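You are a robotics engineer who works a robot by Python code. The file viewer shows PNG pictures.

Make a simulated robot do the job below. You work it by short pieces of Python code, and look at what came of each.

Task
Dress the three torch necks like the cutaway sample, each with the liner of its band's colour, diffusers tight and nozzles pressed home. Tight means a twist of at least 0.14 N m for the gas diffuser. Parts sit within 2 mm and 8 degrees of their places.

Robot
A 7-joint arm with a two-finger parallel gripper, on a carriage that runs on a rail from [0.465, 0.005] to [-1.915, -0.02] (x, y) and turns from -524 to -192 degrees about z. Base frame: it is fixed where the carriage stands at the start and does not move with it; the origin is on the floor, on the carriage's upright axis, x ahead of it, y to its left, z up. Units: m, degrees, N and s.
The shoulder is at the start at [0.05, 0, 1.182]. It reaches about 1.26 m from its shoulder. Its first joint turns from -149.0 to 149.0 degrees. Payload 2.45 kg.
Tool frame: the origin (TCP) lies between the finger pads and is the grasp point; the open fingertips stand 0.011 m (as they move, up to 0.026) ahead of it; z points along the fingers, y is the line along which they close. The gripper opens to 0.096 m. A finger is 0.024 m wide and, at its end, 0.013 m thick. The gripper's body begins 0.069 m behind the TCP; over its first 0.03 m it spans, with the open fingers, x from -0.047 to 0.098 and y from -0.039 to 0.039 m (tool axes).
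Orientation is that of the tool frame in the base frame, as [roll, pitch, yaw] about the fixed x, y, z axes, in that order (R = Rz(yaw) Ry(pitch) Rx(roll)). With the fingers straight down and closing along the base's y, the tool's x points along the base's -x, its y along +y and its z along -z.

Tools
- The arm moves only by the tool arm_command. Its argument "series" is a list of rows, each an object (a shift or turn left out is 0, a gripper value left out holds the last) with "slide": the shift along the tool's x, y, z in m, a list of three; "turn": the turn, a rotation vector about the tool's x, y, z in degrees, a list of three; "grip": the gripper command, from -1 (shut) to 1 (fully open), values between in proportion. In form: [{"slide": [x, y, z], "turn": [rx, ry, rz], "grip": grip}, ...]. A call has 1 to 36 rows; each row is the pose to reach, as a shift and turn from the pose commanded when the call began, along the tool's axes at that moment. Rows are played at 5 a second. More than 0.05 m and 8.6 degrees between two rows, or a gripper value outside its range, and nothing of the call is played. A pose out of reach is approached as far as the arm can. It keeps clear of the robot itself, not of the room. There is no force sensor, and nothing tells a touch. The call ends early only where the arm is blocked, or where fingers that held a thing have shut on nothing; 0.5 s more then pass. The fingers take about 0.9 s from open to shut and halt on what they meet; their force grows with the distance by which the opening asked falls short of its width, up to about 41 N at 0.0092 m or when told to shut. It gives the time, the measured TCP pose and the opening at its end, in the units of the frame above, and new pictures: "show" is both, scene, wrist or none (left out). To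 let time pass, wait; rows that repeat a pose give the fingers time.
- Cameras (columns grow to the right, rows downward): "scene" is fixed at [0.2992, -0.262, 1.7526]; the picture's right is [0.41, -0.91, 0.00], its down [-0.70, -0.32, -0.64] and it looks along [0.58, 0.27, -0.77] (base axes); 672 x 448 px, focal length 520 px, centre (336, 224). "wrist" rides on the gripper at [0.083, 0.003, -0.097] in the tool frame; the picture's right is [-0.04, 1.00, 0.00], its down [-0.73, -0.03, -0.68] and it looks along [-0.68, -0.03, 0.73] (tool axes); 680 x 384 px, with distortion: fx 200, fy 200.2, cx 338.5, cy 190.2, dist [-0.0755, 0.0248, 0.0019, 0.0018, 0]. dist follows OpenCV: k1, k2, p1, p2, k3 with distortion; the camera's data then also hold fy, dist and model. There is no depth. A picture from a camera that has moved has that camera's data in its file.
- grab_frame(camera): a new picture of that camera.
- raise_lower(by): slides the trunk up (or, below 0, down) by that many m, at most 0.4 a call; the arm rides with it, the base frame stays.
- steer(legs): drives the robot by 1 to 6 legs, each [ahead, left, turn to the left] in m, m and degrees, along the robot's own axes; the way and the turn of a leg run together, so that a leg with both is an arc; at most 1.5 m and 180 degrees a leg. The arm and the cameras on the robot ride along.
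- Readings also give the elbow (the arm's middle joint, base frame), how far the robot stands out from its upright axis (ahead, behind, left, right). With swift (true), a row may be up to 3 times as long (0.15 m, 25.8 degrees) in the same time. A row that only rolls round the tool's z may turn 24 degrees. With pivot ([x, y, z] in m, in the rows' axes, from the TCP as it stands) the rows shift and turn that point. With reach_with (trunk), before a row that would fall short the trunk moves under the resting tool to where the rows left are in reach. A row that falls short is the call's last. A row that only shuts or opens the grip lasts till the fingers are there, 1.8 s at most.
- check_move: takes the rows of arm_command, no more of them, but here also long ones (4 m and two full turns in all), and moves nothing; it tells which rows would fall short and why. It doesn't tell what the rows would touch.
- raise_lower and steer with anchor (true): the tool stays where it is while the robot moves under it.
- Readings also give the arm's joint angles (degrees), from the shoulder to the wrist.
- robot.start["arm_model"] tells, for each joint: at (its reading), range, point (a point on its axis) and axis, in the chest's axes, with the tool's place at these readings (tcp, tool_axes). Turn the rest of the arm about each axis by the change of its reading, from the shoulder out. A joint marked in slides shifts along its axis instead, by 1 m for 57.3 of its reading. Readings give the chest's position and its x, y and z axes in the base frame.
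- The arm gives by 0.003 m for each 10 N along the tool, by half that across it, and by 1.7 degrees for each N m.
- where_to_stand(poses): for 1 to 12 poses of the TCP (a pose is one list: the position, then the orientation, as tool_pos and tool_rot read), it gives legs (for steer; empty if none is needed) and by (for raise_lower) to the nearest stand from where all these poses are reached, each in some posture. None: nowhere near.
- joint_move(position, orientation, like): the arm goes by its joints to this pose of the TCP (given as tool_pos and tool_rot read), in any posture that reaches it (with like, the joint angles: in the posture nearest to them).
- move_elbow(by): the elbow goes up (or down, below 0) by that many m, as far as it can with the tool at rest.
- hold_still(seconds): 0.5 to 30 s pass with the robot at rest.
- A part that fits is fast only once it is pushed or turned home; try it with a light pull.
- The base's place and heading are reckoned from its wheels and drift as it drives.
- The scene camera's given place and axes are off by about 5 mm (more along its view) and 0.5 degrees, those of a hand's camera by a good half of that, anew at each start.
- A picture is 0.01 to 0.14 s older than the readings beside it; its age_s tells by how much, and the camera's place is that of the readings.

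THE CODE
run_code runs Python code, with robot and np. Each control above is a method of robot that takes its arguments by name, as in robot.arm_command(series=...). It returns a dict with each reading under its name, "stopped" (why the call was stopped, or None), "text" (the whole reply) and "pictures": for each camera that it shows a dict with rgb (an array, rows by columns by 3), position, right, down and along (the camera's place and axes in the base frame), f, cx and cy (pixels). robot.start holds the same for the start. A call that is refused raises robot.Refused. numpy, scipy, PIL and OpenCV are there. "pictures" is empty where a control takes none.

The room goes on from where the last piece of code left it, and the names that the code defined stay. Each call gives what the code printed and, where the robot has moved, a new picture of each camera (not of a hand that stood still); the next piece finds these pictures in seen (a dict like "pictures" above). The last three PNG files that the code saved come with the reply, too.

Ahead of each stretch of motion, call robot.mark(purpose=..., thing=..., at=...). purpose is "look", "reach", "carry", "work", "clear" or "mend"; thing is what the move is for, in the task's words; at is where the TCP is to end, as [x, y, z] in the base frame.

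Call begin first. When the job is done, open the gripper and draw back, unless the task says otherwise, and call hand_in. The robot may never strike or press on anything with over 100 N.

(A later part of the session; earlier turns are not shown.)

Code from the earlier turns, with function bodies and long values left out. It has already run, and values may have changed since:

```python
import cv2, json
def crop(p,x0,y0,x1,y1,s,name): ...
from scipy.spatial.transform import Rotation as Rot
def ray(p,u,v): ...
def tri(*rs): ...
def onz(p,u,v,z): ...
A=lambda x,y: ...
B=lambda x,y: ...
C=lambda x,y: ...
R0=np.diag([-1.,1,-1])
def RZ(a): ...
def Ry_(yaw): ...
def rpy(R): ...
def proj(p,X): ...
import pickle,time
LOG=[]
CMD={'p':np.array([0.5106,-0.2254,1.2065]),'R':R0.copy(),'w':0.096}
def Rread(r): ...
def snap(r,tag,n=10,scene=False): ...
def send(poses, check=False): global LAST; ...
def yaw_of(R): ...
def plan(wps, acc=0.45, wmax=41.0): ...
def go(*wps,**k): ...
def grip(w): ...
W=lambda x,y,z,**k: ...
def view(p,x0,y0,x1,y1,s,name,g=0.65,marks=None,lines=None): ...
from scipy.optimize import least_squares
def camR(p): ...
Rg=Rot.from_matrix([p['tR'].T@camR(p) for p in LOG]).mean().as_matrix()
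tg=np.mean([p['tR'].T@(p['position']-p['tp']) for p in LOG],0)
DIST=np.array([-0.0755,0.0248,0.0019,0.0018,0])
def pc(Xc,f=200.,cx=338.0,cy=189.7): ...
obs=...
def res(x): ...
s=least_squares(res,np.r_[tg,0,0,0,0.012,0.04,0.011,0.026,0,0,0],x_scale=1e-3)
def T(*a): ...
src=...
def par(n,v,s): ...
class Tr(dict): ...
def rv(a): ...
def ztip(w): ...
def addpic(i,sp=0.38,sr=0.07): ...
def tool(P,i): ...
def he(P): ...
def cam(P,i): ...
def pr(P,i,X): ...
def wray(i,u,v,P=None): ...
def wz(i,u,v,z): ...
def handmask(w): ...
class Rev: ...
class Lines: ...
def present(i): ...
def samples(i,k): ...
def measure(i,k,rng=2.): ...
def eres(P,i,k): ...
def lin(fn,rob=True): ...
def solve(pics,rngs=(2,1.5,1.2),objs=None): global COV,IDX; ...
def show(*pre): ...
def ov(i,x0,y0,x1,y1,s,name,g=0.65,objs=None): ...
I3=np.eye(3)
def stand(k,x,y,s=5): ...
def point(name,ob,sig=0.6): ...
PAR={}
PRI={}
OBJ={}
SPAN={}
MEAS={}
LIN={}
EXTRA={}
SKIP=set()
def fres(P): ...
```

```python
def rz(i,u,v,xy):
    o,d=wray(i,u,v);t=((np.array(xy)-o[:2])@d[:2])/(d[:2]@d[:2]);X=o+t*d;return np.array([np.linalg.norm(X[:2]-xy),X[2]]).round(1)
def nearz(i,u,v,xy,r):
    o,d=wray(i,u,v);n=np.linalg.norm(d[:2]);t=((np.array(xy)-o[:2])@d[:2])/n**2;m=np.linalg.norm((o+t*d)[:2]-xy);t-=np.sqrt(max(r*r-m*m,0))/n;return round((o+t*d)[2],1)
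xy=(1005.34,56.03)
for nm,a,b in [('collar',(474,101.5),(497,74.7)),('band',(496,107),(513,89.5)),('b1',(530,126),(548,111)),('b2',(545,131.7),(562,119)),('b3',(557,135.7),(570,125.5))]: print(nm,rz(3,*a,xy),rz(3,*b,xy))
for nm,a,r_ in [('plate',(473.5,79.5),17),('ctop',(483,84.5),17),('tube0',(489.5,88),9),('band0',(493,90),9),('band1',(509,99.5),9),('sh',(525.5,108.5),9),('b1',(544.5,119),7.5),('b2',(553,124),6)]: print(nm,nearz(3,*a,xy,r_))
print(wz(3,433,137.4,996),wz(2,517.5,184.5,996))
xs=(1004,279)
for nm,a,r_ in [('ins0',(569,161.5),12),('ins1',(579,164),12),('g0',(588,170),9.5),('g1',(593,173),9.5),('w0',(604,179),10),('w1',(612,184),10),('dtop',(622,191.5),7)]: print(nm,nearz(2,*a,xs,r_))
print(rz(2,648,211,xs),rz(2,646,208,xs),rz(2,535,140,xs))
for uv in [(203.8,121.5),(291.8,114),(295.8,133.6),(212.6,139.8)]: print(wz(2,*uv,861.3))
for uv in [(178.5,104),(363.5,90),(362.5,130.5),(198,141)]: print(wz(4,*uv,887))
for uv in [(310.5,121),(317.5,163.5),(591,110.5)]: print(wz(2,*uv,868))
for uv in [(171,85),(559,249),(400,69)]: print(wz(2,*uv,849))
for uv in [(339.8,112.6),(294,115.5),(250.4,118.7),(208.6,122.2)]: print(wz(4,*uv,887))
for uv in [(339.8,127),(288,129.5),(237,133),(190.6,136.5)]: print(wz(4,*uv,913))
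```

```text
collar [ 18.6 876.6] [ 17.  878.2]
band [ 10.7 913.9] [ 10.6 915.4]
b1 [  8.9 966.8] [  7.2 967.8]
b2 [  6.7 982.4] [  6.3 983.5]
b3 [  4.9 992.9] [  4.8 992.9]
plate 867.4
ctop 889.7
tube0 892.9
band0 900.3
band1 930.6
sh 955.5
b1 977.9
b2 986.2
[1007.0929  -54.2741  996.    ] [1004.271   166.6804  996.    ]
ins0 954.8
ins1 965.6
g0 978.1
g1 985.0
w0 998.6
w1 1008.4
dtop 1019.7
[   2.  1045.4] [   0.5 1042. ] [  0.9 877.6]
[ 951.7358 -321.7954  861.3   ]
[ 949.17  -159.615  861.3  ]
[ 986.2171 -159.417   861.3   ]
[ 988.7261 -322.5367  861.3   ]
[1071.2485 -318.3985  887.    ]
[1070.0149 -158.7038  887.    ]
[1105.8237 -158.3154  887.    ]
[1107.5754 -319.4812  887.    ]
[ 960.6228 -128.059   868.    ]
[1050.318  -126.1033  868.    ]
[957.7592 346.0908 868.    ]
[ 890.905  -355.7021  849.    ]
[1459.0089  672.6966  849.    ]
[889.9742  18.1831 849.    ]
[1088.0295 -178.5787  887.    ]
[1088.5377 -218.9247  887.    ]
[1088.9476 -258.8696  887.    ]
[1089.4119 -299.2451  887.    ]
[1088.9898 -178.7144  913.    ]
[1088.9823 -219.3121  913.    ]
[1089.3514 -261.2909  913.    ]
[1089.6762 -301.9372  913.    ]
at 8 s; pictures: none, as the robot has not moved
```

```python
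for k in [k for k in EXTRA if k[:2]=='pt']: EXTRA.pop(k);LIN.pop(k)
for k in [k for k in PAR if k[:3]=='pt.']: PAR.pop(k);PRI.pop(k)
def pars(pre,s,**kw):
    for k,v in kw.items(): par(pre+'.'+k,v,s)
par('zt',850,8)
pars('N',1.5,rc=17,rb=10.3,r1=8,r2=6.5,r3=4.9,ri=2.5)
pars('N',3,zp=18,zc=39,b0=51,b1=81,zs=106,z1=128,z2=136,z3=146)
def nprof(P):
    g=lambda k:P['N.'+k]
    return [(g('rc'),g('zp')),(g('rc'),g('zc')),(g('rb'),g('zc')),(g('rb'),g('zs')),(g('r1'),g('zs')),(g('r1'),g('z1')),(g('r2'),g('z1')),(g('r2'),g('z2')),(g('r3'),g('z2')),(g('r3'),g('z3'))]
for k,x,y in(('nY',1006.5,-54.5),('nR',1005.3,56),('nB',1004.3,166.7)):
    OBJ[k]=Rev(stand(k,x,y),nprof,lambda P:[(P['N.rb'],P['N.b0']),(P['N.rb'],P['N.b1']),(P['N.ri'],P['N.z3'])])
OBJ['nS']=Rev(stand('nS',1003.3,277.5),nprof,zmax=80)
pars('I',1.5,r0=13,r1=11,ri=8.5,h0=9,h=21)
pars('G',1.5,r=10.5,ri=7,h=6)
pars('Wt',1.5,r=10.5,ri=7.5,h=10)
pars('D',1.5,r0=9.5,r1=7,ri=3,h0=12,h=32)
pars('T',1.5,r0=2.5,r1=4,r2=3,h0=6,h1=22,h=28)
pars('Z',2.5,r0=13,r1=9.5,ri=7.5,h0=40,h=73)
iprof=lambda P:[(P['I.r0'],0),(P['I.r0'],P['I.h0']),(P['I.r1'],P['I.h0']),(P['I.r1'],P['I.h'])]
gprof=lambda P:[(P['G.r'],0),(P['G.r'],P['G.h'])]
wprof=lambda P:[(P['Wt.r'],0),(P['Wt.r'],P['Wt.h'])]
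dprof=lambda P:[(P['D.r0'],0),(P['D.r0'],P['D.h0']),(P['D.r1'],P['D.h0']),(P['D.r1'],P['D.h'])]
tprof=lambda P:[(P['T.r0'],0),(P['T.r0'],P['T.h0']),(P['T.r1'],P['T.h0']),(P['T.r1'],P['T.h1']),(P['T.r2'],P['T.h'])]
zprof=lambda P:[(P['Z.r0'],0),(P['Z.r0'],P['Z.h0']),(P['Z.r1'],P['Z.h'])]
SH={'i':(iprof,lambda P:[(P['I.ri'],P['I.h'])]),'g':(gprof,lambda P:[(P['G.ri'],P['G.h'])]),'w':(wprof,lambda P:[(P['Wt.ri'],P['Wt.h']),(P['Wt.r'],P['Wt.h'])]),'d':(dprof,lambda P:[(P['D.ri'],P['D.h'])]),'t':(tprof,None),'z':(zprof,lambda P:[(P['Z.ri'],P['Z.h'])])}
ini={'i1':wz(2,651,95,871),'i2':wz(2,488.8,95,871),'i3':wz(2,538.3,189.7,871),'g2':wz(2,591.5,136.3,856),'g3':wz(3,619.3,135,856),'w2':wz(2,601.3,94.4,860),'w3':wz(3,576.4,187,860),
'd1':wz(2,593,88,882),'d2':wz(4,617,184,882),'d3':wz(3,435.7,197.5,882),'t1':wz(4,568.5,150.5,878),'t2':wz(4,371.2,100.1,878),'t3':wz(3,228,112.8,878),'z1':wz(2,446.3,119.3,923),'z2':wz(3,437.2,247.3,923),'z3':wz(2,272.3,233.3,923)}
for k,X in ini.items(): OBJ[k]=Rev(stand(k,X[0],X[1],8),*SH[k[0]],wt=0.5 if k[0] in 'dt' else 1)
def rect(k,x,y,a,b,h):
    pars(k,5,x=x,y=y,a=a,b=b,h=h);par(k+'.r',0.6,1)
    def fn(P):
        R=RZ(P[k+'.r']);c=np.array([P[k+'.x'],P[k+'.y'],P['zt']+P[k+'.h']]);q=[c+R@[s*P[k+'.a'],t*P[k+'.b'],0] for s,t in((-1,-1),(-1,1),(1,1),(1,-1))]
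        return [(q[j],q[(j+1)%4]) for j in range(4)]
    return fn
OBJ['blk']=Lines(rect('blk',1088.7,-238.8,18,80.3,37));OBJ['bl2']=Lines(rect('bl2',969,-240.8,18.4,81,11.3))
_pl=rect('pl',1004.5,109.5,44.5,237,18);OBJ['pl']=Lines(lambda P:_pl(P)[1:],60,0.7)
pars('L',1,r0=1.8,r1=4.5,hh=8,rh=2.8);par('L.top',63,3);par('L.len',60,0.01)
def lprof(P): return [(P['L.r0'],-P['L.len']),(P['L.r0'],-P['L.hh']),(P['L.r1'],-P['L.hh']),(P['L.r1'],0)]
def liner(k,x,y):
    pars(k,5,x=x,y=y);pars(k,3,a=0,b=0)
    return Rev(lambda P,i:(np.array([P[k+'.x'],P[k+'.y'],P['zt']+P['L.top']]),rv([P[k+'.a'],P[k+'.b'],0])),lprof,zmin=-19)
for k,x,y in(('lY',1089,-178.7),('lK',1089,-219.3),('lB',1089.3,-261.3),('lR',1089.7,-301.9)): OBJ[k]=liner(k,x,y)
pars('Bo',1,r=5.5,h=21.5);PRI['Bo.h']=(21.5,3)
def hexf(k,x,y):
    pars(k,5,x=x,y=y)
    def fn(P):
        q=[np.array([P[k+'.x']+P['Bo.r']*np.cos(a),P[k+'.y']+P['Bo.r']*np.sin(a),P['zt']+P['Bo.h']]) for a in np.radians(np.arange(7)*60+P['pl.r'])]
        return list(zip(q,q[1:]))
    return Lines(fn,3)
par('Bo.r',6.3,1)
for k,X in(('bo1',wz(3,354.2,111.5,871.5)),('bo2',wz(3,354.2,71.2,871.5))): OBJ[k]=hexf(k,X[0],X[1])
t0=time.time();solve([2,3,4],(2.5,2.5,2,1.5,1.5,1.2));print(time.time()-t0)
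show('h','zt','N.','I.','G.','Wt.','D.','T.','Z.','L.','Bo','blk','bl2','pl.','n','l','p2','p3','p4')
ov(3,375,55,680,260,4,'a.png');ov(4,170,10,450,150,5,'b.png');ov(2,390,65,680,225,5,'c.png');
```

```text
4.533334732055664
hx=86.26(0.41)  hy=4.50(0.22)  hz=-95.89(0.62)  ha=-0.15(0.06)  hb=0.10(0.08)  hc=-0.01(0.08)
zt=848.43(0.86)
N.rc=17.76(0.05)  N.rb=10.44(0.05)  N.r1=7.80(0.05)  N.r2=6.29(0.09)  N.r3=3.59(0.09)  N.ri=2.56(0.08)  N.zp=19.24(0.31)  N.zc=42.13(0.32)  N.b0=53.19(0.36)  N.b1=83.70(0.33)  N.zs=106.38(0.45)  N.z1=129.95(0.48)  N.z2=137.95(0.46)  N.z3=147.89(0.40)
I.r0=13.36(0.11)  I.r1=10.28(0.16)  I.ri=8.33(0.12)  I.h0=8.82(0.51)  I.h=20.96(0.23)
G.r=8.49(0.19)  G.ri=6.51(0.20)  G.h=7.48(0.35)
Wt.r=8.18(0.14)  Wt.ri=7.51(0.20)  Wt.h=10.84(0.60)
D.r0=10.06(0.16)  D.r1=7.48(0.15)  D.ri=1.28(0.42)  D.h0=10.55(0.66)  D.h=28.96(0.35)
T.r0=2.63(0.29)  T.r1=4.88(0.14)  T.r2=3.65(0.36)  T.h0=7.29(0.74)  T.h1=20.98(1.11)  T.h=26.07(0.69)
Z.r0=13.69(0.08)  Z.r1=7.34(0.10)  Z.ri=7.22(0.07)  Z.h0=48.05(0.82)  Z.h=77.55(0.24)
L.r0=1.96(0.09)  L.r1=4.47(0.04)  L.hh=9.20(0.23)  L.rh=2.80(1.00)  L.top=66.65(0.67)  L.len=60.00(0.01)
Bo.r=7.18(0.05)  Bo.h=23.89(0.43)
blk.x=1088.74(0.60)  blk.y=-238.90(0.42)  blk.a=18.02(0.06)  blk.b=80.15(0.25)  blk.h=38.26(0.55)  blk.r=0.70(0.11)
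bl2.x=968.65(0.51)  bl2.y=-240.14(0.43)  bl2.a=18.07(0.06)  bl2.b=80.13(0.21)  bl2.h=14.05(0.53)  bl2.r=0.64(0.11)
pl.x=1004.32(3.55)  pl.y=111.01(0.62)  pl.a=44.34(3.55)  pl.b=238.46(0.53)  pl.h=18.78(0.42)  pl.r=0.67(0.11)
nY.x=1006.41(0.48)  nY.y=-54.54(0.28)  nR.x=1005.09(0.56)  nR.y=55.69(0.42)  nB.x=1003.93(0.68)  nB.y=165.83(0.62)  nS.x=1002.89(0.85)  nS.y=276.03(0.87)
lY.x=1088.05(0.61)  lY.y=-178.93(0.32)  lY.a=0.67(1.16)  lY.b=1.32(2.16)  lK.x=1088.31(0.64)  lK.y=-218.91(0.39)  lK.a=0.01(1.25)  lK.b=-0.82(1.81)  lB.x=1088.26(0.66)  lB.y=-260.02(0.53)  lB.a=0.77(1.71)  lB.b=-0.72(1.53)  lR.x=1088.98(0.69)  lR.y=-300.36(0.68)  lR.a=1.70(2.04)  lR.b=-0.09(1.39)
p2_0=0.53(0.31)  p2_1=0.18(0.30)  p2_2=0.15(0.27)  p2_3=0.02(0.04)  p2_4=-0.05(0.05)  p2_5=0.00(0.04)
p3_0=-0.59(0.23)  p3_1=-0.28(0.23)  p3_2=-0.14(0.23)  p3_3=-0.02(0.04)  p3_4=0.04(0.05)  p3_5=-0.02(0.04)
p4_0=0.10(0.30)  p4_1=0.07(0.30)  p4_2=-0.01(0.27)  p4_3=-0.02(0.05)  p4_4=0.00(0.06)  p4_5=0.04(0.05)
at 8 s; pictures: a.png, b.png, c.png
```

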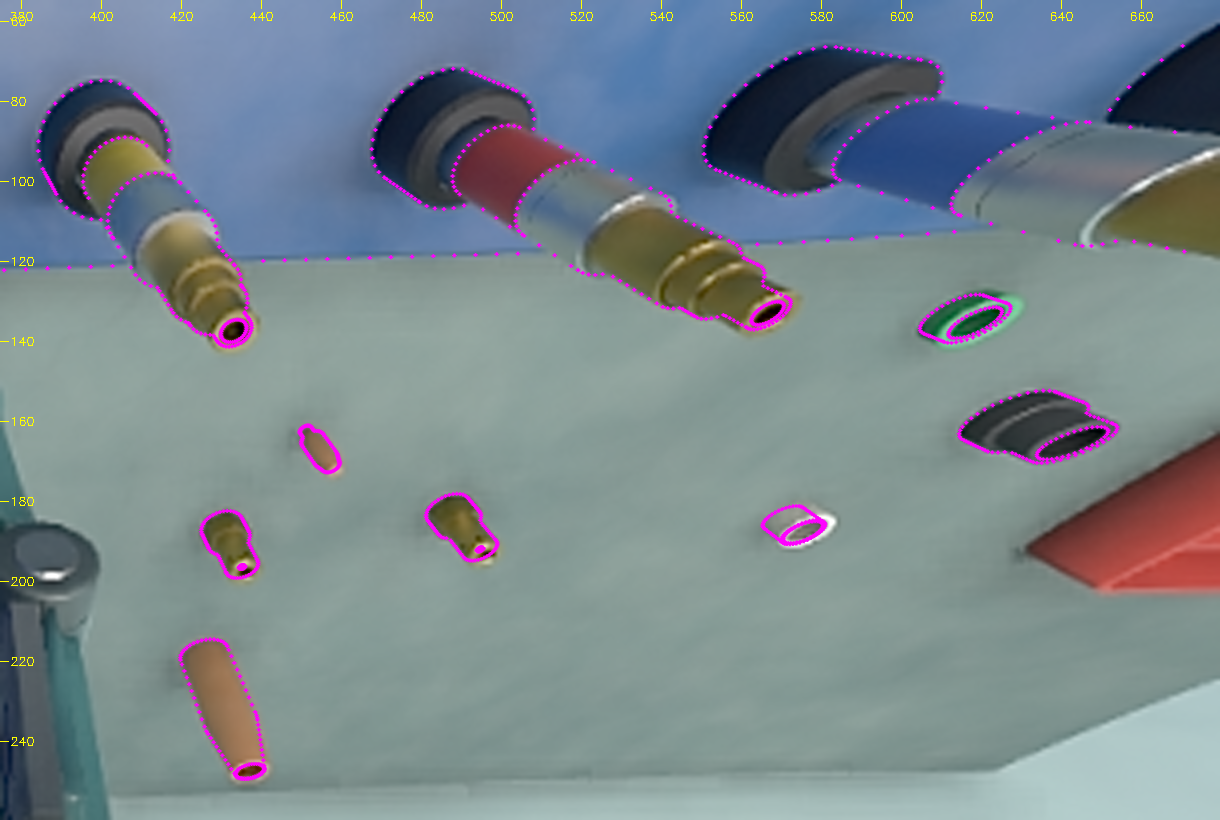

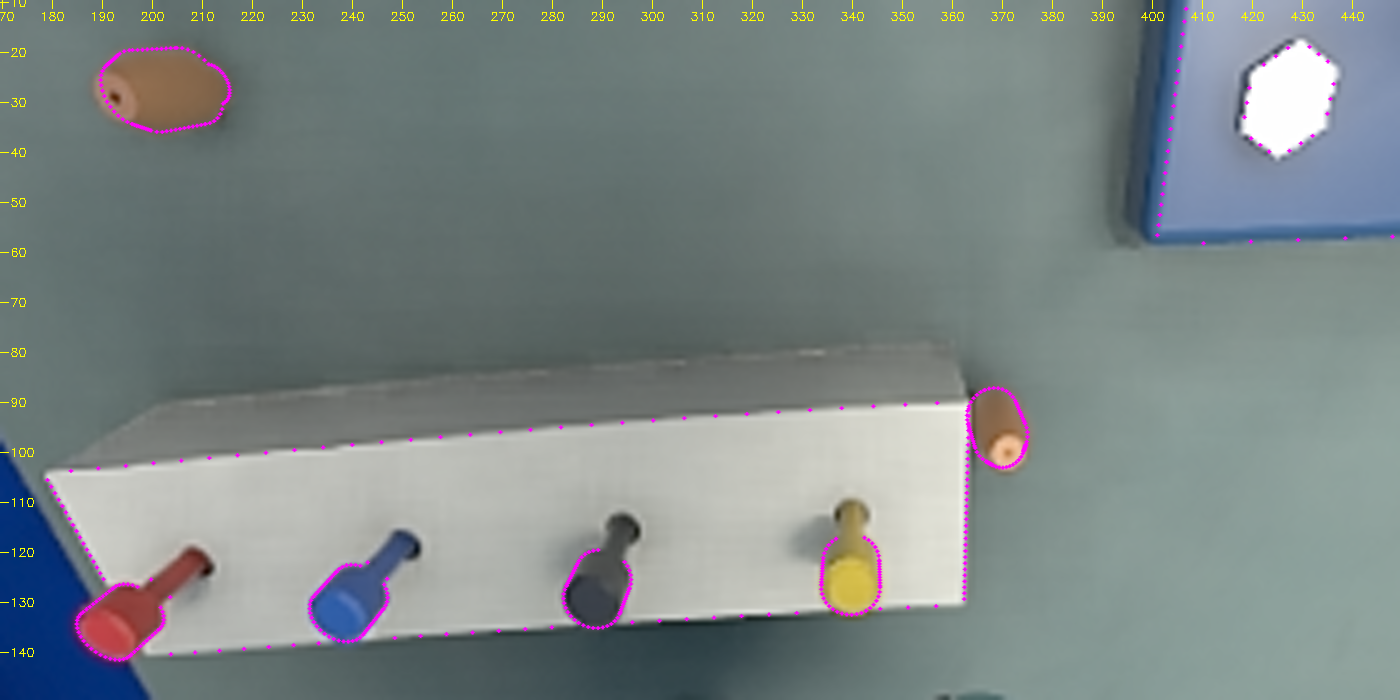

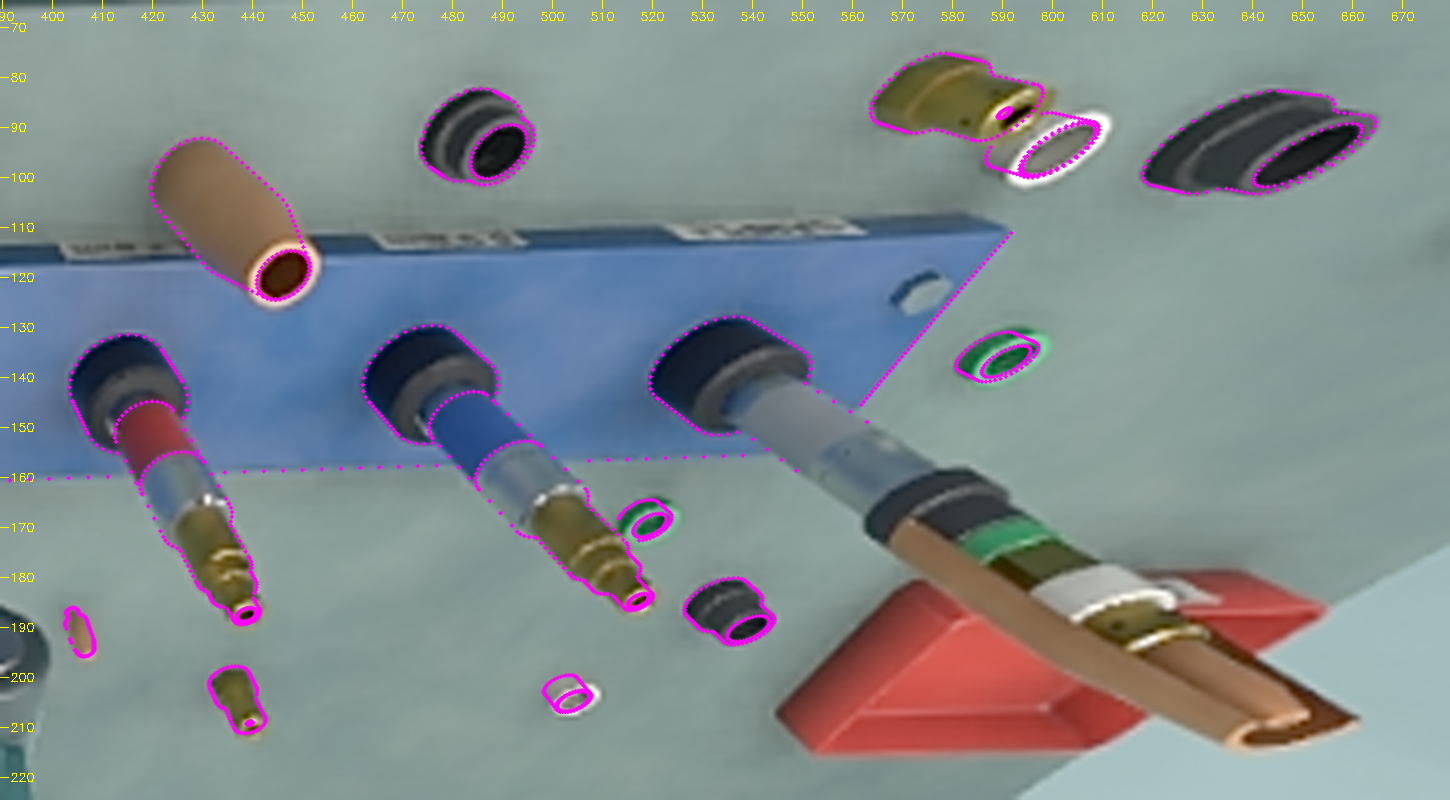

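```python
src=src.replace("def __init__(s,pose,prof,inner=None,zmin=-1e9,zmax=1e9,wt=1): s.pose,","def __init__(s,pose,prof,inner=None,zmin=-1e9,zmax=1e9,wt=1,top=False): s.top=top;s.pose,")
src=src.replace("""            for r,z in ls:
                X.append(np.c_[r*cs,r*sn,z+0*cs]);Tn.append(np.c_[-sn,cs,0*cs]*r*2*np.pi/n);K+=[k]*n""","""            for j,(r,z,*kk) in enumerate(ls):
                X.append(np.c_[r*cs,r*sn,z+0*cs]);Tn.append(np.c_[-sn,cs,0*cs]*r*2*np.pi/n);K+=[-1 if k==0 and j==len(ls)-1 and not s.top else kk[0] if kk else k]*n""")
src=src.replace("&(Xl[:,2]>s.zmin)&(Xl[:,2]<s.zmax)","&(Xl[:,2]>s.zmin)&(Xl[:,2]<s.zmax)&(K>=0)")
src=src.replace("""    G=np.sqrt(G);d=d[4:-4]""","""        if ch is LOG[i]['ycc'][0]: gy=v[:,8:]-v[:,:-8]
    K=OBJ[k].pts(PAR,i)[2]
    if K is not None:
        K=K[id_][:,None];G=G*~(((K==2)&(gy<0))|((K==3)&(gy>0)))
    G=np.sqrt(G);d=d[4:-4]""")
exec(src)
SH={'i':(iprof,lambda P:[(P['I.ri'],P['I.h'],2)]),'g':(gprof,lambda P:[(P['G.ri'],P['G.h'],2)]),'w':(wprof,lambda P:[(P['Wt.ri'],P['Wt.h'],2),(P['Wt.r'],P['Wt.h'],3)]),'d':(dprof,lambda P:[(P['D.ri'],P['D.h'],2)]),'t':(tprof,lambda P:[(P['T.r2'],P['T.h'],3)]),'z':(zprof,lambda P:[(P['Z.ri'],P['Z.h'],2),(P['Z.r1'],P['Z.h'],3)])}
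ninner=lambda P:[(P['N.rb'],P['N.b0']),(P['N.rb'],P['N.b1']),(P['N.ri'],P['N.z3'],2)]
for k,o in list(OBJ.items()):
    if hasattr(o,'prof'): OBJ[k]=Rev(o.pose,o.prof,SH[k[0]][1] if k in ini else ninner if k in('nY','nR','nB') else None,o.zmin,o.zmax,o.wt,top=k[0]=='l')
OBJ['pl']=Lines(lambda P:_pl(P)[2:3],60,0.7)
for k,v in {'N.r3':4.9,'G.r':10,'G.h':6,'Wt.r':10.3,'Wt.ri':7.8,'D.h':32,'D.ri':3,'Z.r1':9.7,'Z.ri':7.3,'T.h':28,'T.r2':3.3}.items(): par(k,v,1.5)
for k in ini: PAR[k+'.x'],PAR[k+'.y']=(PAR[k+'.x']+ini[k][0])/2,(PAR[k+'.y']+ini[k][1])/2
for k in('lY','lK','lB','lR'): OBJ[k].zmin=-26
solve([2,3,4],(1.5,1.5,1.2,1.2,1.0,1.0))
show('h','zt','N.','I.','G.','Wt.','D.','T.','Z.','L.','n','l')
def errs(ids):
    for i in ids:
        t,R=tool(PAR,i);print(i,LOG[i]['tag'],t.round(2),'err',(t-1e3*LOG[i]['cp']).round(2),Rot.from_matrix(R@LOG[i]['cR'].T).as_rotvec(degrees=True).round(2),'adj',np.round([PAR[f'p{i}_{j}'] for j in range(6)],2))
LOG[2]['cp']=np.array([0.9040,-0.0782,1.0997]);errs([2,3,4])
print(LAST['text'])
p=robot.grab_frame(camera='wrist')['pictures']['wrist'];print(p['position'],LOG[4]['position'])
print(cv2.phaseCorrelate(p['rgb'][60:145,170:400].mean(2),LOG[4]['img'][60:145,170:400].mean(2).astype(float)))
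ov(2,390,65,680,225,5,'c.png');
```

```text
hx=86.21(0.41)  hy=4.55(0.22)  hz=-96.09(0.62)  ha=-0.08(0.05)  hb=0.08(0.08)  hc=-0.01(0.08)
zt=848.28(0.86)
N.rc=17.78(0.05)  N.rb=10.43(0.05)  N.r1=7.81(0.05)  N.r2=6.36(0.10)  N.r3=4.80(0.08)  N.ri=2.60(0.07)  N.zp=19.16(0.30)  N.zc=42.06(0.32)  N.b0=53.21(0.35)  N.b1=83.70(0.32)  N.zs=106.62(0.45)  N.z1=130.03(0.48)  N.z2=137.55(0.48)  N.z3=148.36(0.39)
I.r0=13.38(0.11)  I.r1=10.97(0.20)  I.ri=8.32(0.12)  I.h0=8.44(0.56)  I.h=21.23(0.24)
G.r=10.06(0.21)  G.ri=6.59(0.20)  G.h=6.95(0.34)
Wt.r=10.64(0.14)  Wt.ri=7.42(0.20)  Wt.h=9.94(0.55)
D.r0=10.11(0.17)  D.r1=7.52(0.15)  D.ri=3.36(0.26)  D.h0=10.39(0.66)  D.h=32.11(0.35)
T.r0=2.76(0.29)  T.r1=4.90(0.14)  T.r2=2.79(0.11)  T.h0=7.07(0.74)  T.h1=21.12(0.97)  T.h=29.21(0.45)
Z.r0=13.71(0.08)  Z.r1=9.62(0.06)  Z.ri=7.22(0.07)  Z.h0=42.28(1.25)  Z.h=77.61(0.23)
L.r0=1.94(0.06)  L.r1=4.47(0.04)  L.hh=9.21(0.23)  L.rh=2.80(1.00)  L.top=66.73(0.66)  L.len=60.00(0.01)
nY.x=1006.34(0.48)  nY.y=-54.56(0.28)  nR.x=1005.08(0.56)  nR.y=55.62(0.43)  nB.x=1003.88(0.68)  nB.y=165.76(0.63)  nS.x=1002.75(0.85)  nS.y=275.86(0.88)
lY.x=1087.93(0.61)  lY.y=-178.93(0.31)  lY.a=1.13(0.63)  lY.b=0.98(2.07)  lK.x=1088.22(0.63)  lK.y=-218.87(0.39)  lK.a=-0.24(1.10)  lK.b=-0.59(1.74)  lB.x=1088.14(0.66)  lB.y=-260.02(0.52)  lB.a=0.83(1.52)  lB.b=-0.85(1.35)  lR.x=1088.88(0.69)  lR.y=-300.37(0.67)  lR.a=1.91(1.75)  lR.b=0.26(1.17)
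2 driven [ 903.9   -78.81 1100.08] err [-0.1  -0.61  0.38] [-0.27 -0.22 -0.26] adj [ 0.62  0.12  0.27  0.01 -0.03  0.02]
3 way [1011.69 -133.31 1046.88] err [ 1.69 -0.31  1.88] [-0.22 -0.12 -0.23] adj [-0.6  -0.22 -0.2  -0.04  0.03 -0.02]
4 over linY [1106.11 -182.    962.34] err [ 1.11 -1.    2.34] [-0.25 -0.18 -0.21] adj [ 0.04  0.08 -0.07  0.   -0.    0.02]
time: 7.8
tool_pos: [1.1057, -0.1827, 0.9626]
tool_rot: [-179.7, 0.2, 179.7]
gripper_width: 0.0286
joint angles: [14.1, 89.8, 8.2, 8.2, -0.1, -89.6, -14.1]
elbow: [1.0083, -0.1559, 1.1778]
joints allow a turn about the tool's z of: [180.0, -150.0]
trunk travel left (down, up): [-0.687, 0.023]
robot x, y, heading: [0.3305, 0.0026, -0.2]
stands out: [0.823, 2.458, 0.3, 0.227]
chest position: [0.3313, 0.0047, 1.181]
chest axes: [[1.0, -0.0045, 0.0], [0.0045, 1.0, 0.0], [0.0, 0.0, 1.0]]
[ 1.0254 -0.1763  1.0584] [ 1.0254 -0.1763  1.0584]
((0.0006524867360866438, -6.915397246132216e-05), 0.9978587093231404)
at 8 s; pictures: c.png
```

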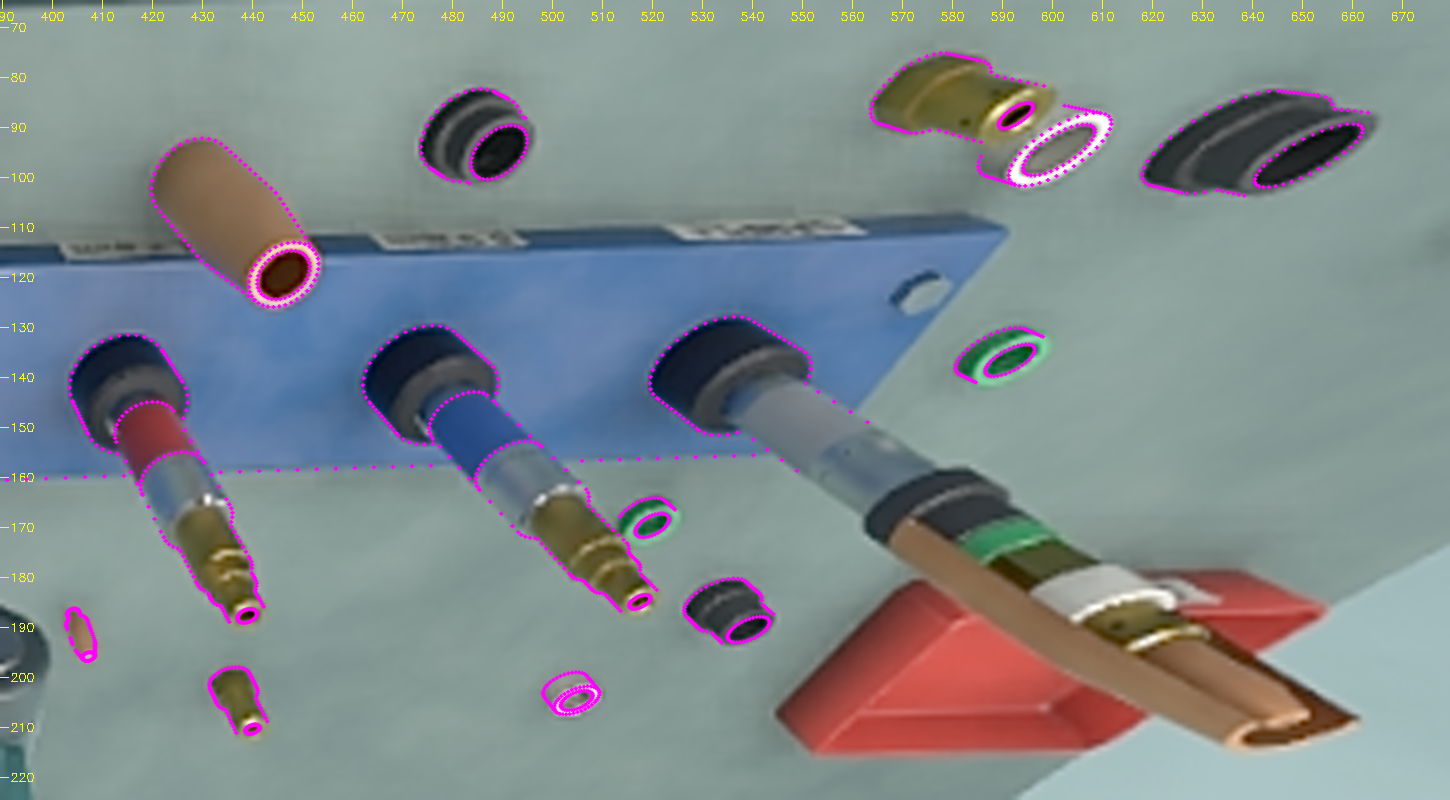

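```python
t,R=tool(PAR,4);CMD['p']=t/1e3;CMD['R']=rv([-0.24,-0.17,-0.23])@R0
M=lambda x,y,z,**k:W(x/1e3,y/1e3,z/1e3,**k)
def look(r,tag,rngs=(2.5,1.5,1.2,1.0),scene=True):
    snap(r,tag,scene=scene);i=len(LOG)-1;addpic(i)
    if rngs: solve([i],rngs);errs([i])
    return i
def intool(i,X):
    t,R=tool(PAR,i);return R.T@(np.array(X)-t)
robot.mark(purpose='reach',thing='yellow liner',at=[1.088,-0.179,0.9324])
r=go(M(1087.9,-178.8,946,w=0.021,r=0.012),M(1087.9,-178.8,932.4,w=0.019,v=0.06))
i=look(r,'at linY');show('lY','L.','zt','h');print(intool(i,OBJ['lY'].pose(PAR,i)[0]))
ov(i,290,110,390,200,10,'a.png');
```

```text
5 at linY t 8.9 pos [ 1.0868 -0.179   0.9325] err mm [-1.1 -0.2  0.1] rot err [-0.2  -0.1  -0.07] w 0.0185 q7 -14.2 stop None
5 at linY [1086.88 -178.56  931.6 ] err [-1.02  0.24 -0.8 ] [-0.14 -0.14  0.01] adj [ 0.26  0.4  -0.06  0.01 -0.03 -0.02]
lY.x=1087.79(0.54)  lY.y=-179.13(0.25)  lY.a=0.65(0.52)  lY.b=1.14(1.94)
L.r0=1.98(0.04)  L.r1=4.45(0.03)  L.hh=9.40(0.15)  L.rh=2.80(1.00)  L.top=66.83(0.49)  L.len=60.00(0.01)
zt=848.32(0.79)
hx=86.18(0.40)  hy=4.61(0.20)  hz=-96.04(0.62)  ha=-0.08(0.05)  hb=0.05(0.08)  hc=0.02(0.08)
[-0.8718 -0.5221 16.4532]
at 9 s; pictures: scene, wrist, a.png
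```

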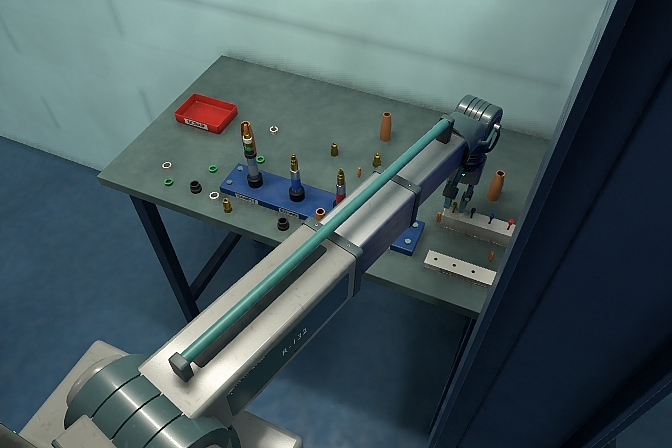

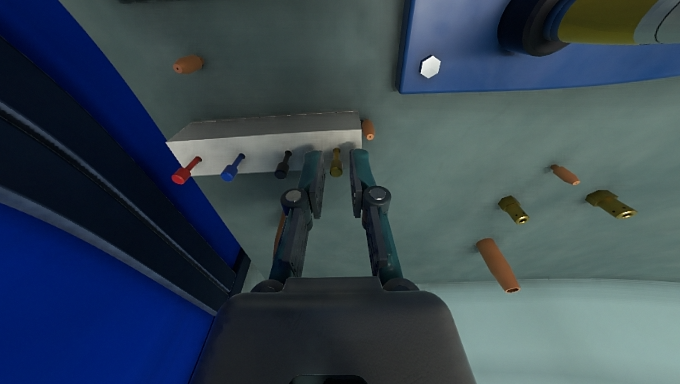

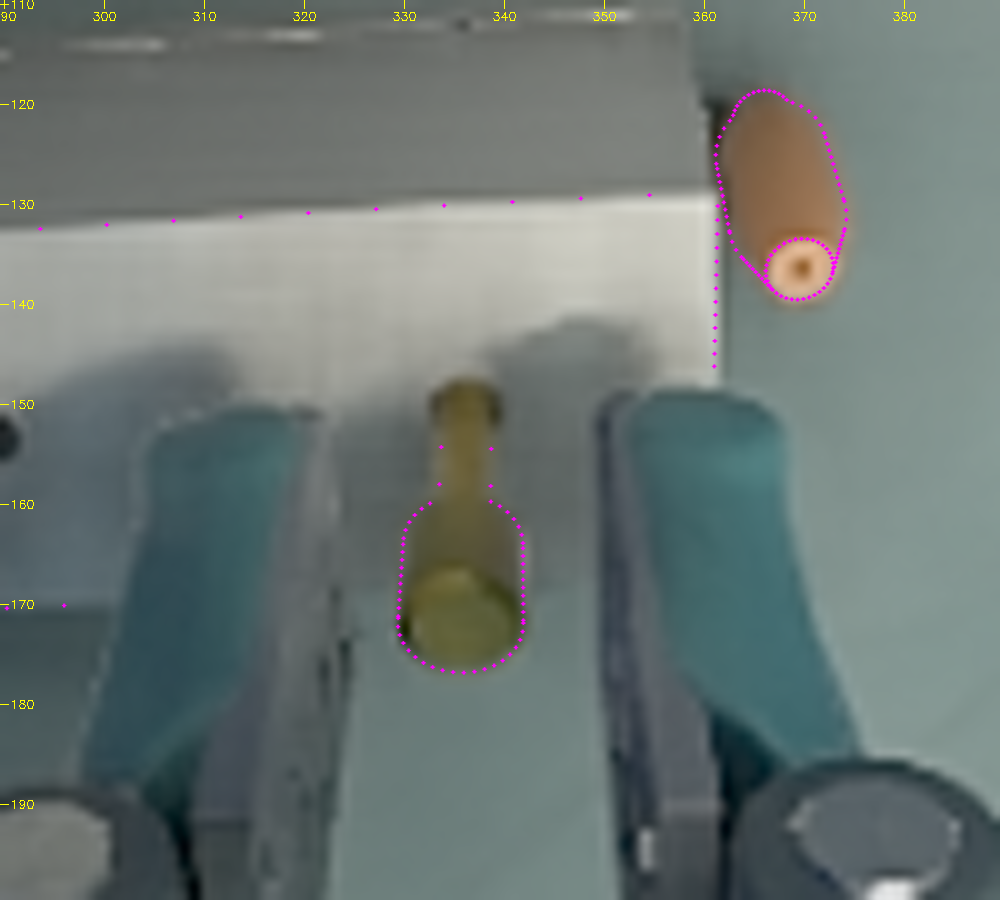

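```python
r=grip(0.002);print(r['gripper_width'])
SPAN['lY']=(0,5)
def held(k,prof,x,y,z,inner=None,sx=0.4,sy=0.3,sz=0.4,sa=0.5,sb=0.7,**kw):
    # part's origin in the tool frame; its axis points up, against the tool's z
    for n,v,s_ in(('x',x,sx),('y',y,sy),('z',z,sz),('a',0,sa),('b',0,sb)): par(k+'.'+n,v,s_)
    def pose(P,i):
        t,R=tool(P,i);return t+R@np.array([P[k+'.x'],P[k+'.y'],P[k+'.z']]),R@rv([P[k+'.a'],P[k+'.b'],0])@R0
    OBJ[k]=Rev(pose,prof,inner,**kw);SPAN[k]=(len(LOG),1e9)
i=look(r,'grip linY')
robot.mark(purpose='carry',thing='yellow liner',at=[1.0063,-0.0546,1.023])
r=go(M(1087.9,-178.8,1000,v=0.1,r=0.02),M(1035,-98,1090,r=0.04),M(1006.3,-54.6,1088))
i=look(r,'over nY')
ov(i-1,290,110,390,200,10,'a.png');ov(i,290,50,390,190,8,'b.png');
```

```text
0.0092
6 grip linY t 9.7 pos [ 1.0867 -0.179   0.9322] err mm [-1.2 -0.2 -0.2] rot err [-0.2  -0.1  -0.07] w 0.0092 q7 -14.2 stop None
6 grip linY [1086.72 -178.68  931.34] err [-1.18  0.12 -1.06] [-0.14 -0.12  0.02] adj [ 0.15  0.28 -0.01  0.02 -0.   -0.01]
7 over nY t 12.1 pos [ 1.0027 -0.0574  1.0886] err mm [-3.6 -2.8  0.6] rot err [ 0.   -0.   -0.07] w 0.0092 q7 -5.3 stop None
7 over nY [1002.74  -57.77 1088.53] err [-3.56 -3.17  0.53] [-0.1  -0.06 -0.04] adj [ 0.24 -0.19  0.08 -0.07 -0.01  0.03]
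at 12 s; pictures: scene, wrist, a.png, b.png
```

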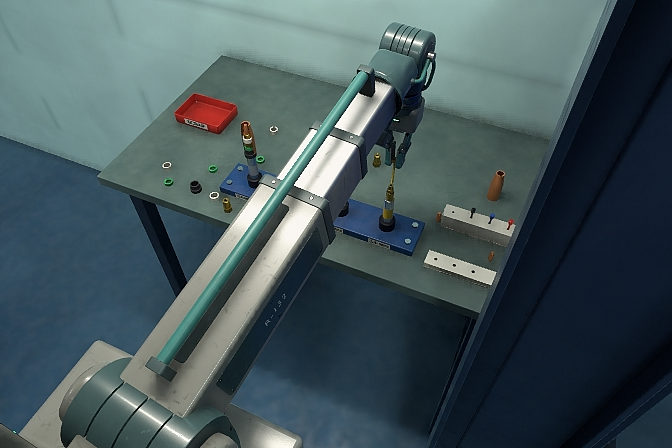

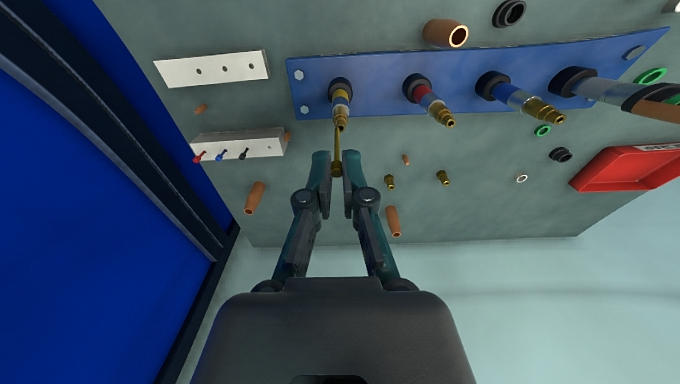

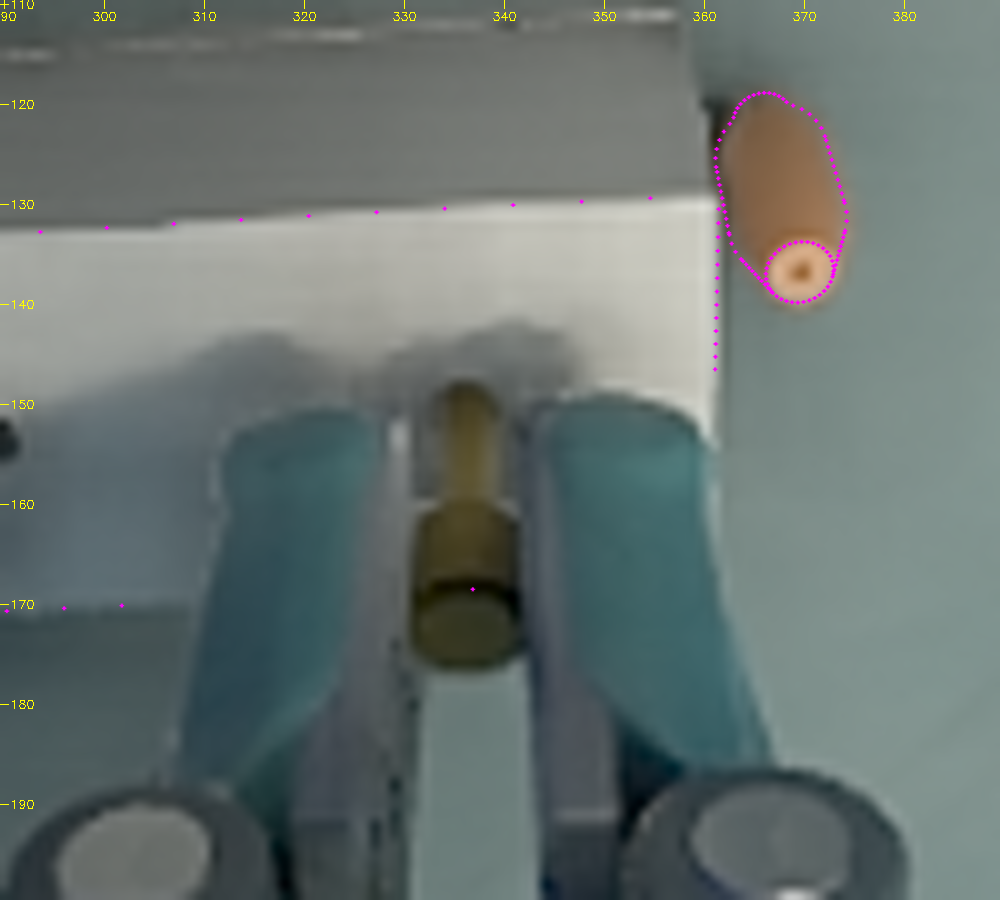

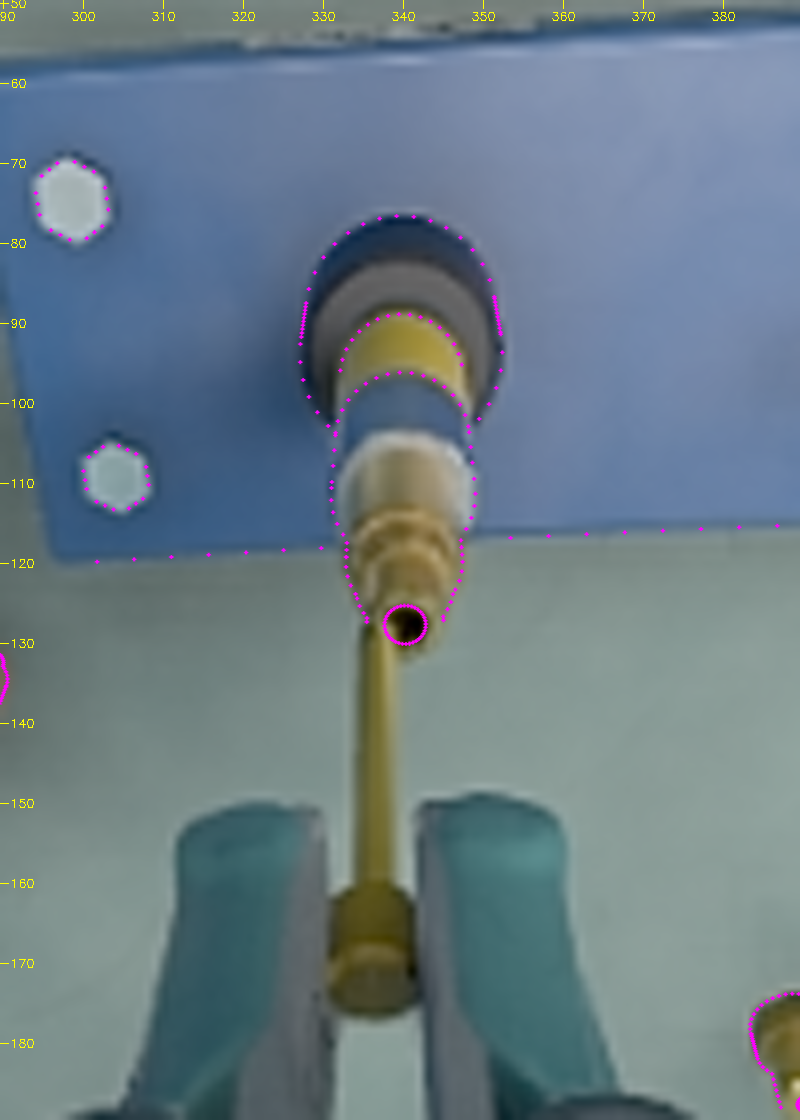

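```python
view(LOG[7],315,105,360,182,14,'a.png',g=0.9)
def scavg(n=10):
    fr=[robot.grab_frame(camera='scene')['pictures']['scene'] for i in range(n)];p=dict(fr[-1]);p['img']=np.mean([f['rgb'] for f in fr],0).astype(np.float32);return p
s7=scavg();view(s7,365,130,420,235,11,'b.png')
print(LAST['text'])
for p in LOG[2:]: print(p['q'])
a,Bm=he(PAR)
for z in (70,74,78,82): print(z,pc((np.array([[-0.9+2,0,z],[-0.9,0,z]])-a)@Bm))
show('nY','zt','N.z3')
```

```text
time: 12.1
tool_pos: [1.0027, -0.0574, 1.0886]
tool_rot: [180.0, 0.0, 179.7]
gripper_width: 0.0092
joint angles: [5.4, 101.2, 5.1, 5.1, 0.0, -101.1, -5.3]
elbow: [0.9064, -0.0484, 1.2856]
joints allow a turn about the tool's z of: [170.0, -160.0]
trunk travel left (down, up): [-0.687, 0.023]
robot x, y, heading: [0.3305, 0.0026, -0.2]
stands out: [0.719, 2.458, 0.3, 0.219]
chest position: [0.3313, 0.0047, 1.181]
chest axes: [[1.0, -0.0046, 0.0], [0.0046, 1.0, 0.0], [0.0, 0.0, 1.0]]
[8.6, 104.3, 2.5, 2.5, -0.2, -104.1, -8.6]
[11.9, 97.2, 5.5, 5.5, -0.1, -97.1, -12.0]
[14.1, 89.8, 8.2, 8.2, -0.1, -89.6, -14.1]
[14.2, 87.4, 7.7, 7.7, -0.1, -87.2, -14.2]
[14.2, 87.3, 7.7, 7.7, -0.1, -87.2, -14.2]
[5.4, 101.2, 5.1, 5.1, 0.0, -101.1, -5.3]
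70 [[336.5379 133.9151]
 [336.6372 135.9172]]
74 [[336.5599 131.8783]
 [336.6573 133.8608]]
78 [[336.5812 129.9085]
 [336.6768 131.8716]]
82 [[336.6019 128.0026]
 [336.6958 129.9464]]
nY.x=1006.27(0.43)  nY.y=-54.64(0.22)
zt=847.99(0.74)
N.z3=148.60(0.30)
at 12 s; pictures: a.png, b.png
```

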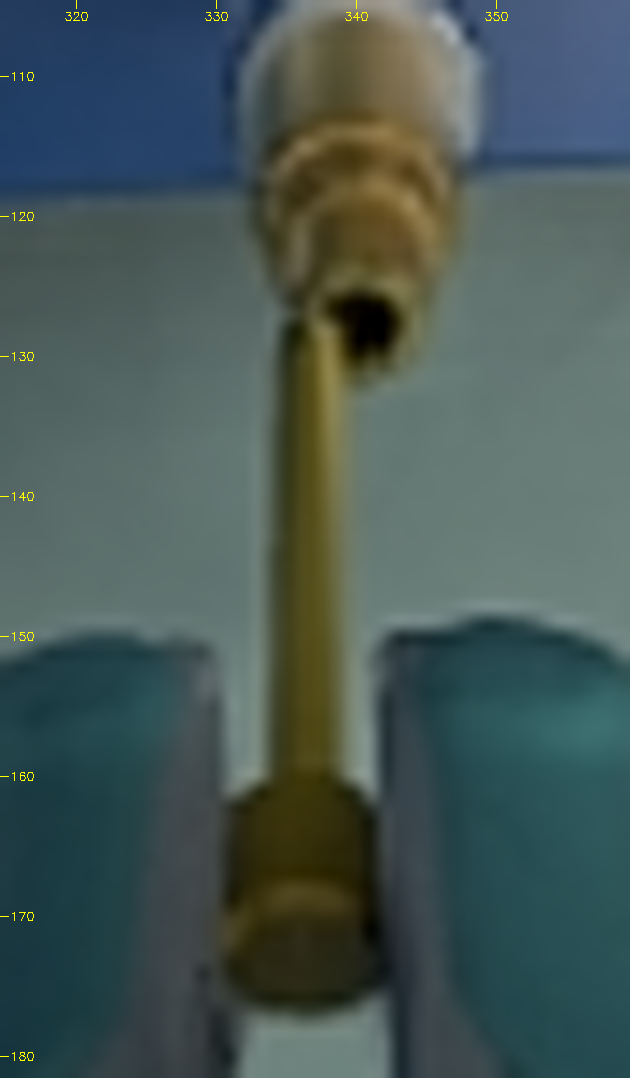

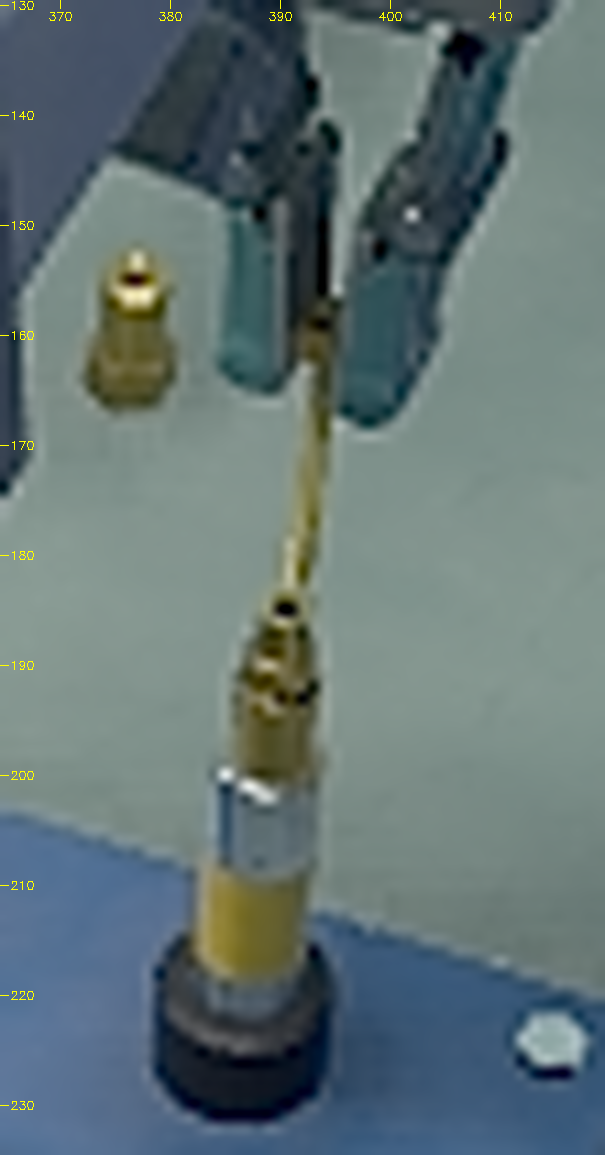

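```python
par('L.len',67,0.3)
held('hlY',lprof,-0.95,0,16.2,top=True);SPAN['hlY']=(7,1e9)
solve([7],(1.2,1,1));show('hlY','L.')
def hp(i,k,z=0):
    o,R=OBJ[k].pose(PAR,i);return o+R@[0,0,z]
def neck(k,z='N.z3'): return np.array([PAR[k+'.x'],PAR[k+'.y'],PAR['zt']+PAR[z]])
d=neck('nY')-hp(7,'hlY',-PAR['L.len']);print(d)
def rel(dx,dy,dz,**k): return dict(p=CMD['p']+np.array([dx,dy,dz])/1e3,**k)
r=go(rel(d[0],d[1],d[2]+3,v=0.02));i=look(r,'nY fine');show('hlY');print(neck('nY')-hp(i,'hlY',-PAR['L.len']))
view(LOG[i],315,105,360,182,14,'a.png',g=0.9);
```

```text
hlY.x=-0.97(0.29)  hlY.y=-0.12(0.14)  hlY.z=16.13(0.34)  hlY.a=0.18(0.17)  hlY.b=0.36(0.32)
L.r0=1.99(0.03)  L.r1=4.45(0.02)  L.hh=9.46(0.12)  L.rh=2.80(1.00)  L.top=67.17(0.38)  L.len=67.03(0.30)
[ 2.924   3.6267 -8.8939]
8 nY fine t 13.0 pos [ 1.0079 -0.0525  1.082 ] err mm [-1.3 -1.5 -0.1] rot err [ 0.2   0.1  -0.07] w 0.0092 q7 -4.8 stop None
8 nY fine [1007.42  -52.35 1081.21] err [-1.8  -1.38 -0.89] [ 0.11  0.08 -0.03] adj [-0.47  0.09 -0.23 -0.06 -0.02  0.01]
hlY.x=-0.98(0.29)  hlY.y=-0.08(0.12)  hlY.z=16.14(0.33)  hlY.a=0.37(0.13)  hlY.b=0.29(0.27)
[-1.5619 -1.9589 -1.4918]
at 13 s; pictures: scene, wrist, a.png
```

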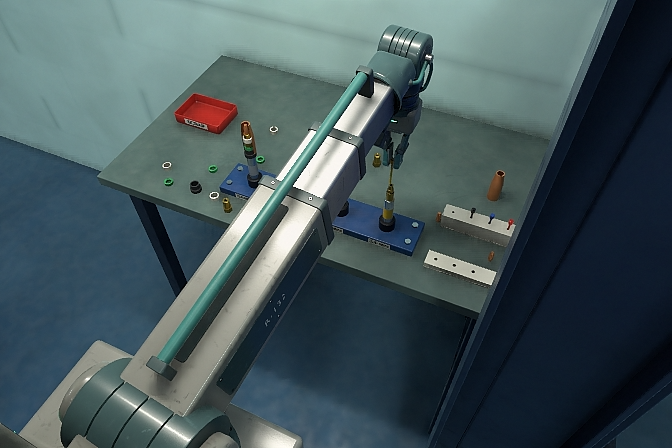

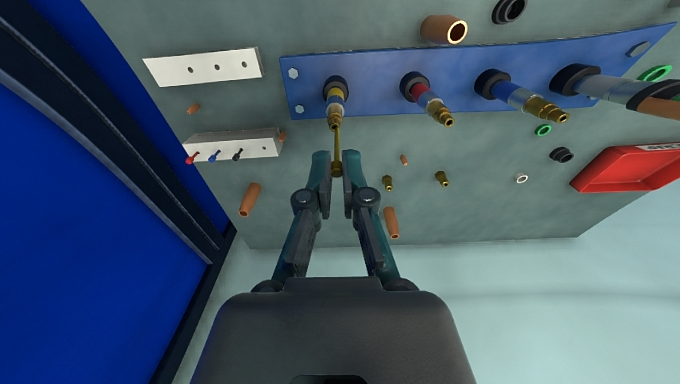

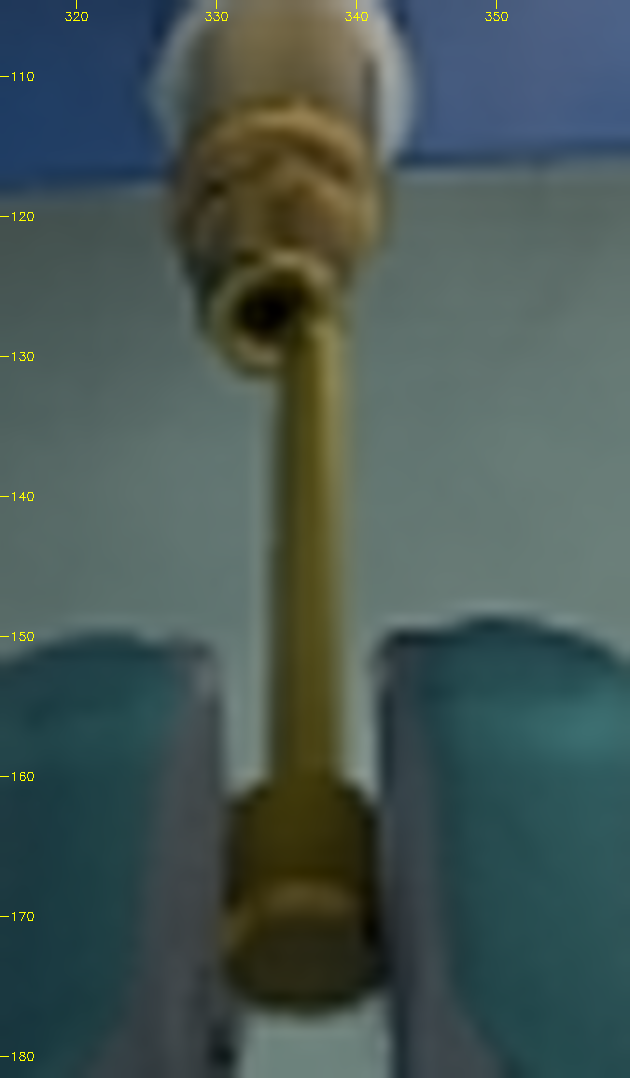

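```python
d=neck('nY')-hp(i,'hlY',-PAR['L.len'])
r=go(rel(d[0],d[1],0,v=0.01));i=look(r,'nY fine2');show('hlY');print(neck('nY')-hp(i,'hlY',-PAR['L.len']),r['joint angles'])
view(LOG[i],315,105,360,182,14,'a.png',g=0.9);
```

```text
9 nY fine2 t 13.7 pos [ 1.0081 -0.0525  1.0805] err mm [ 0.4  0.4 -1.6] rot err [ 0.2   0.1  -0.07] w 0.0092 q7 -4.9 stop None
9 nY fine2 [1007.14  -53.32 1080.58] err [-0.52 -0.39 -1.52] [ 0.14  0.06 -0.05] adj [-0.21 -0.54  0.38 -0.04 -0.02 -0.02]
hlY.x=-0.98(0.28)  hlY.y=-0.07(0.11)  hlY.z=16.14(0.33)  hlY.a=0.44(0.11)  hlY.b=0.43(0.25)
[-1.1053 -0.9029 -0.9381] [5.0, 100.4, 5.1, 5.1, 0.2, -100.4, -4.9]
at 14 s; pictures: scene, wrist, a.png
```

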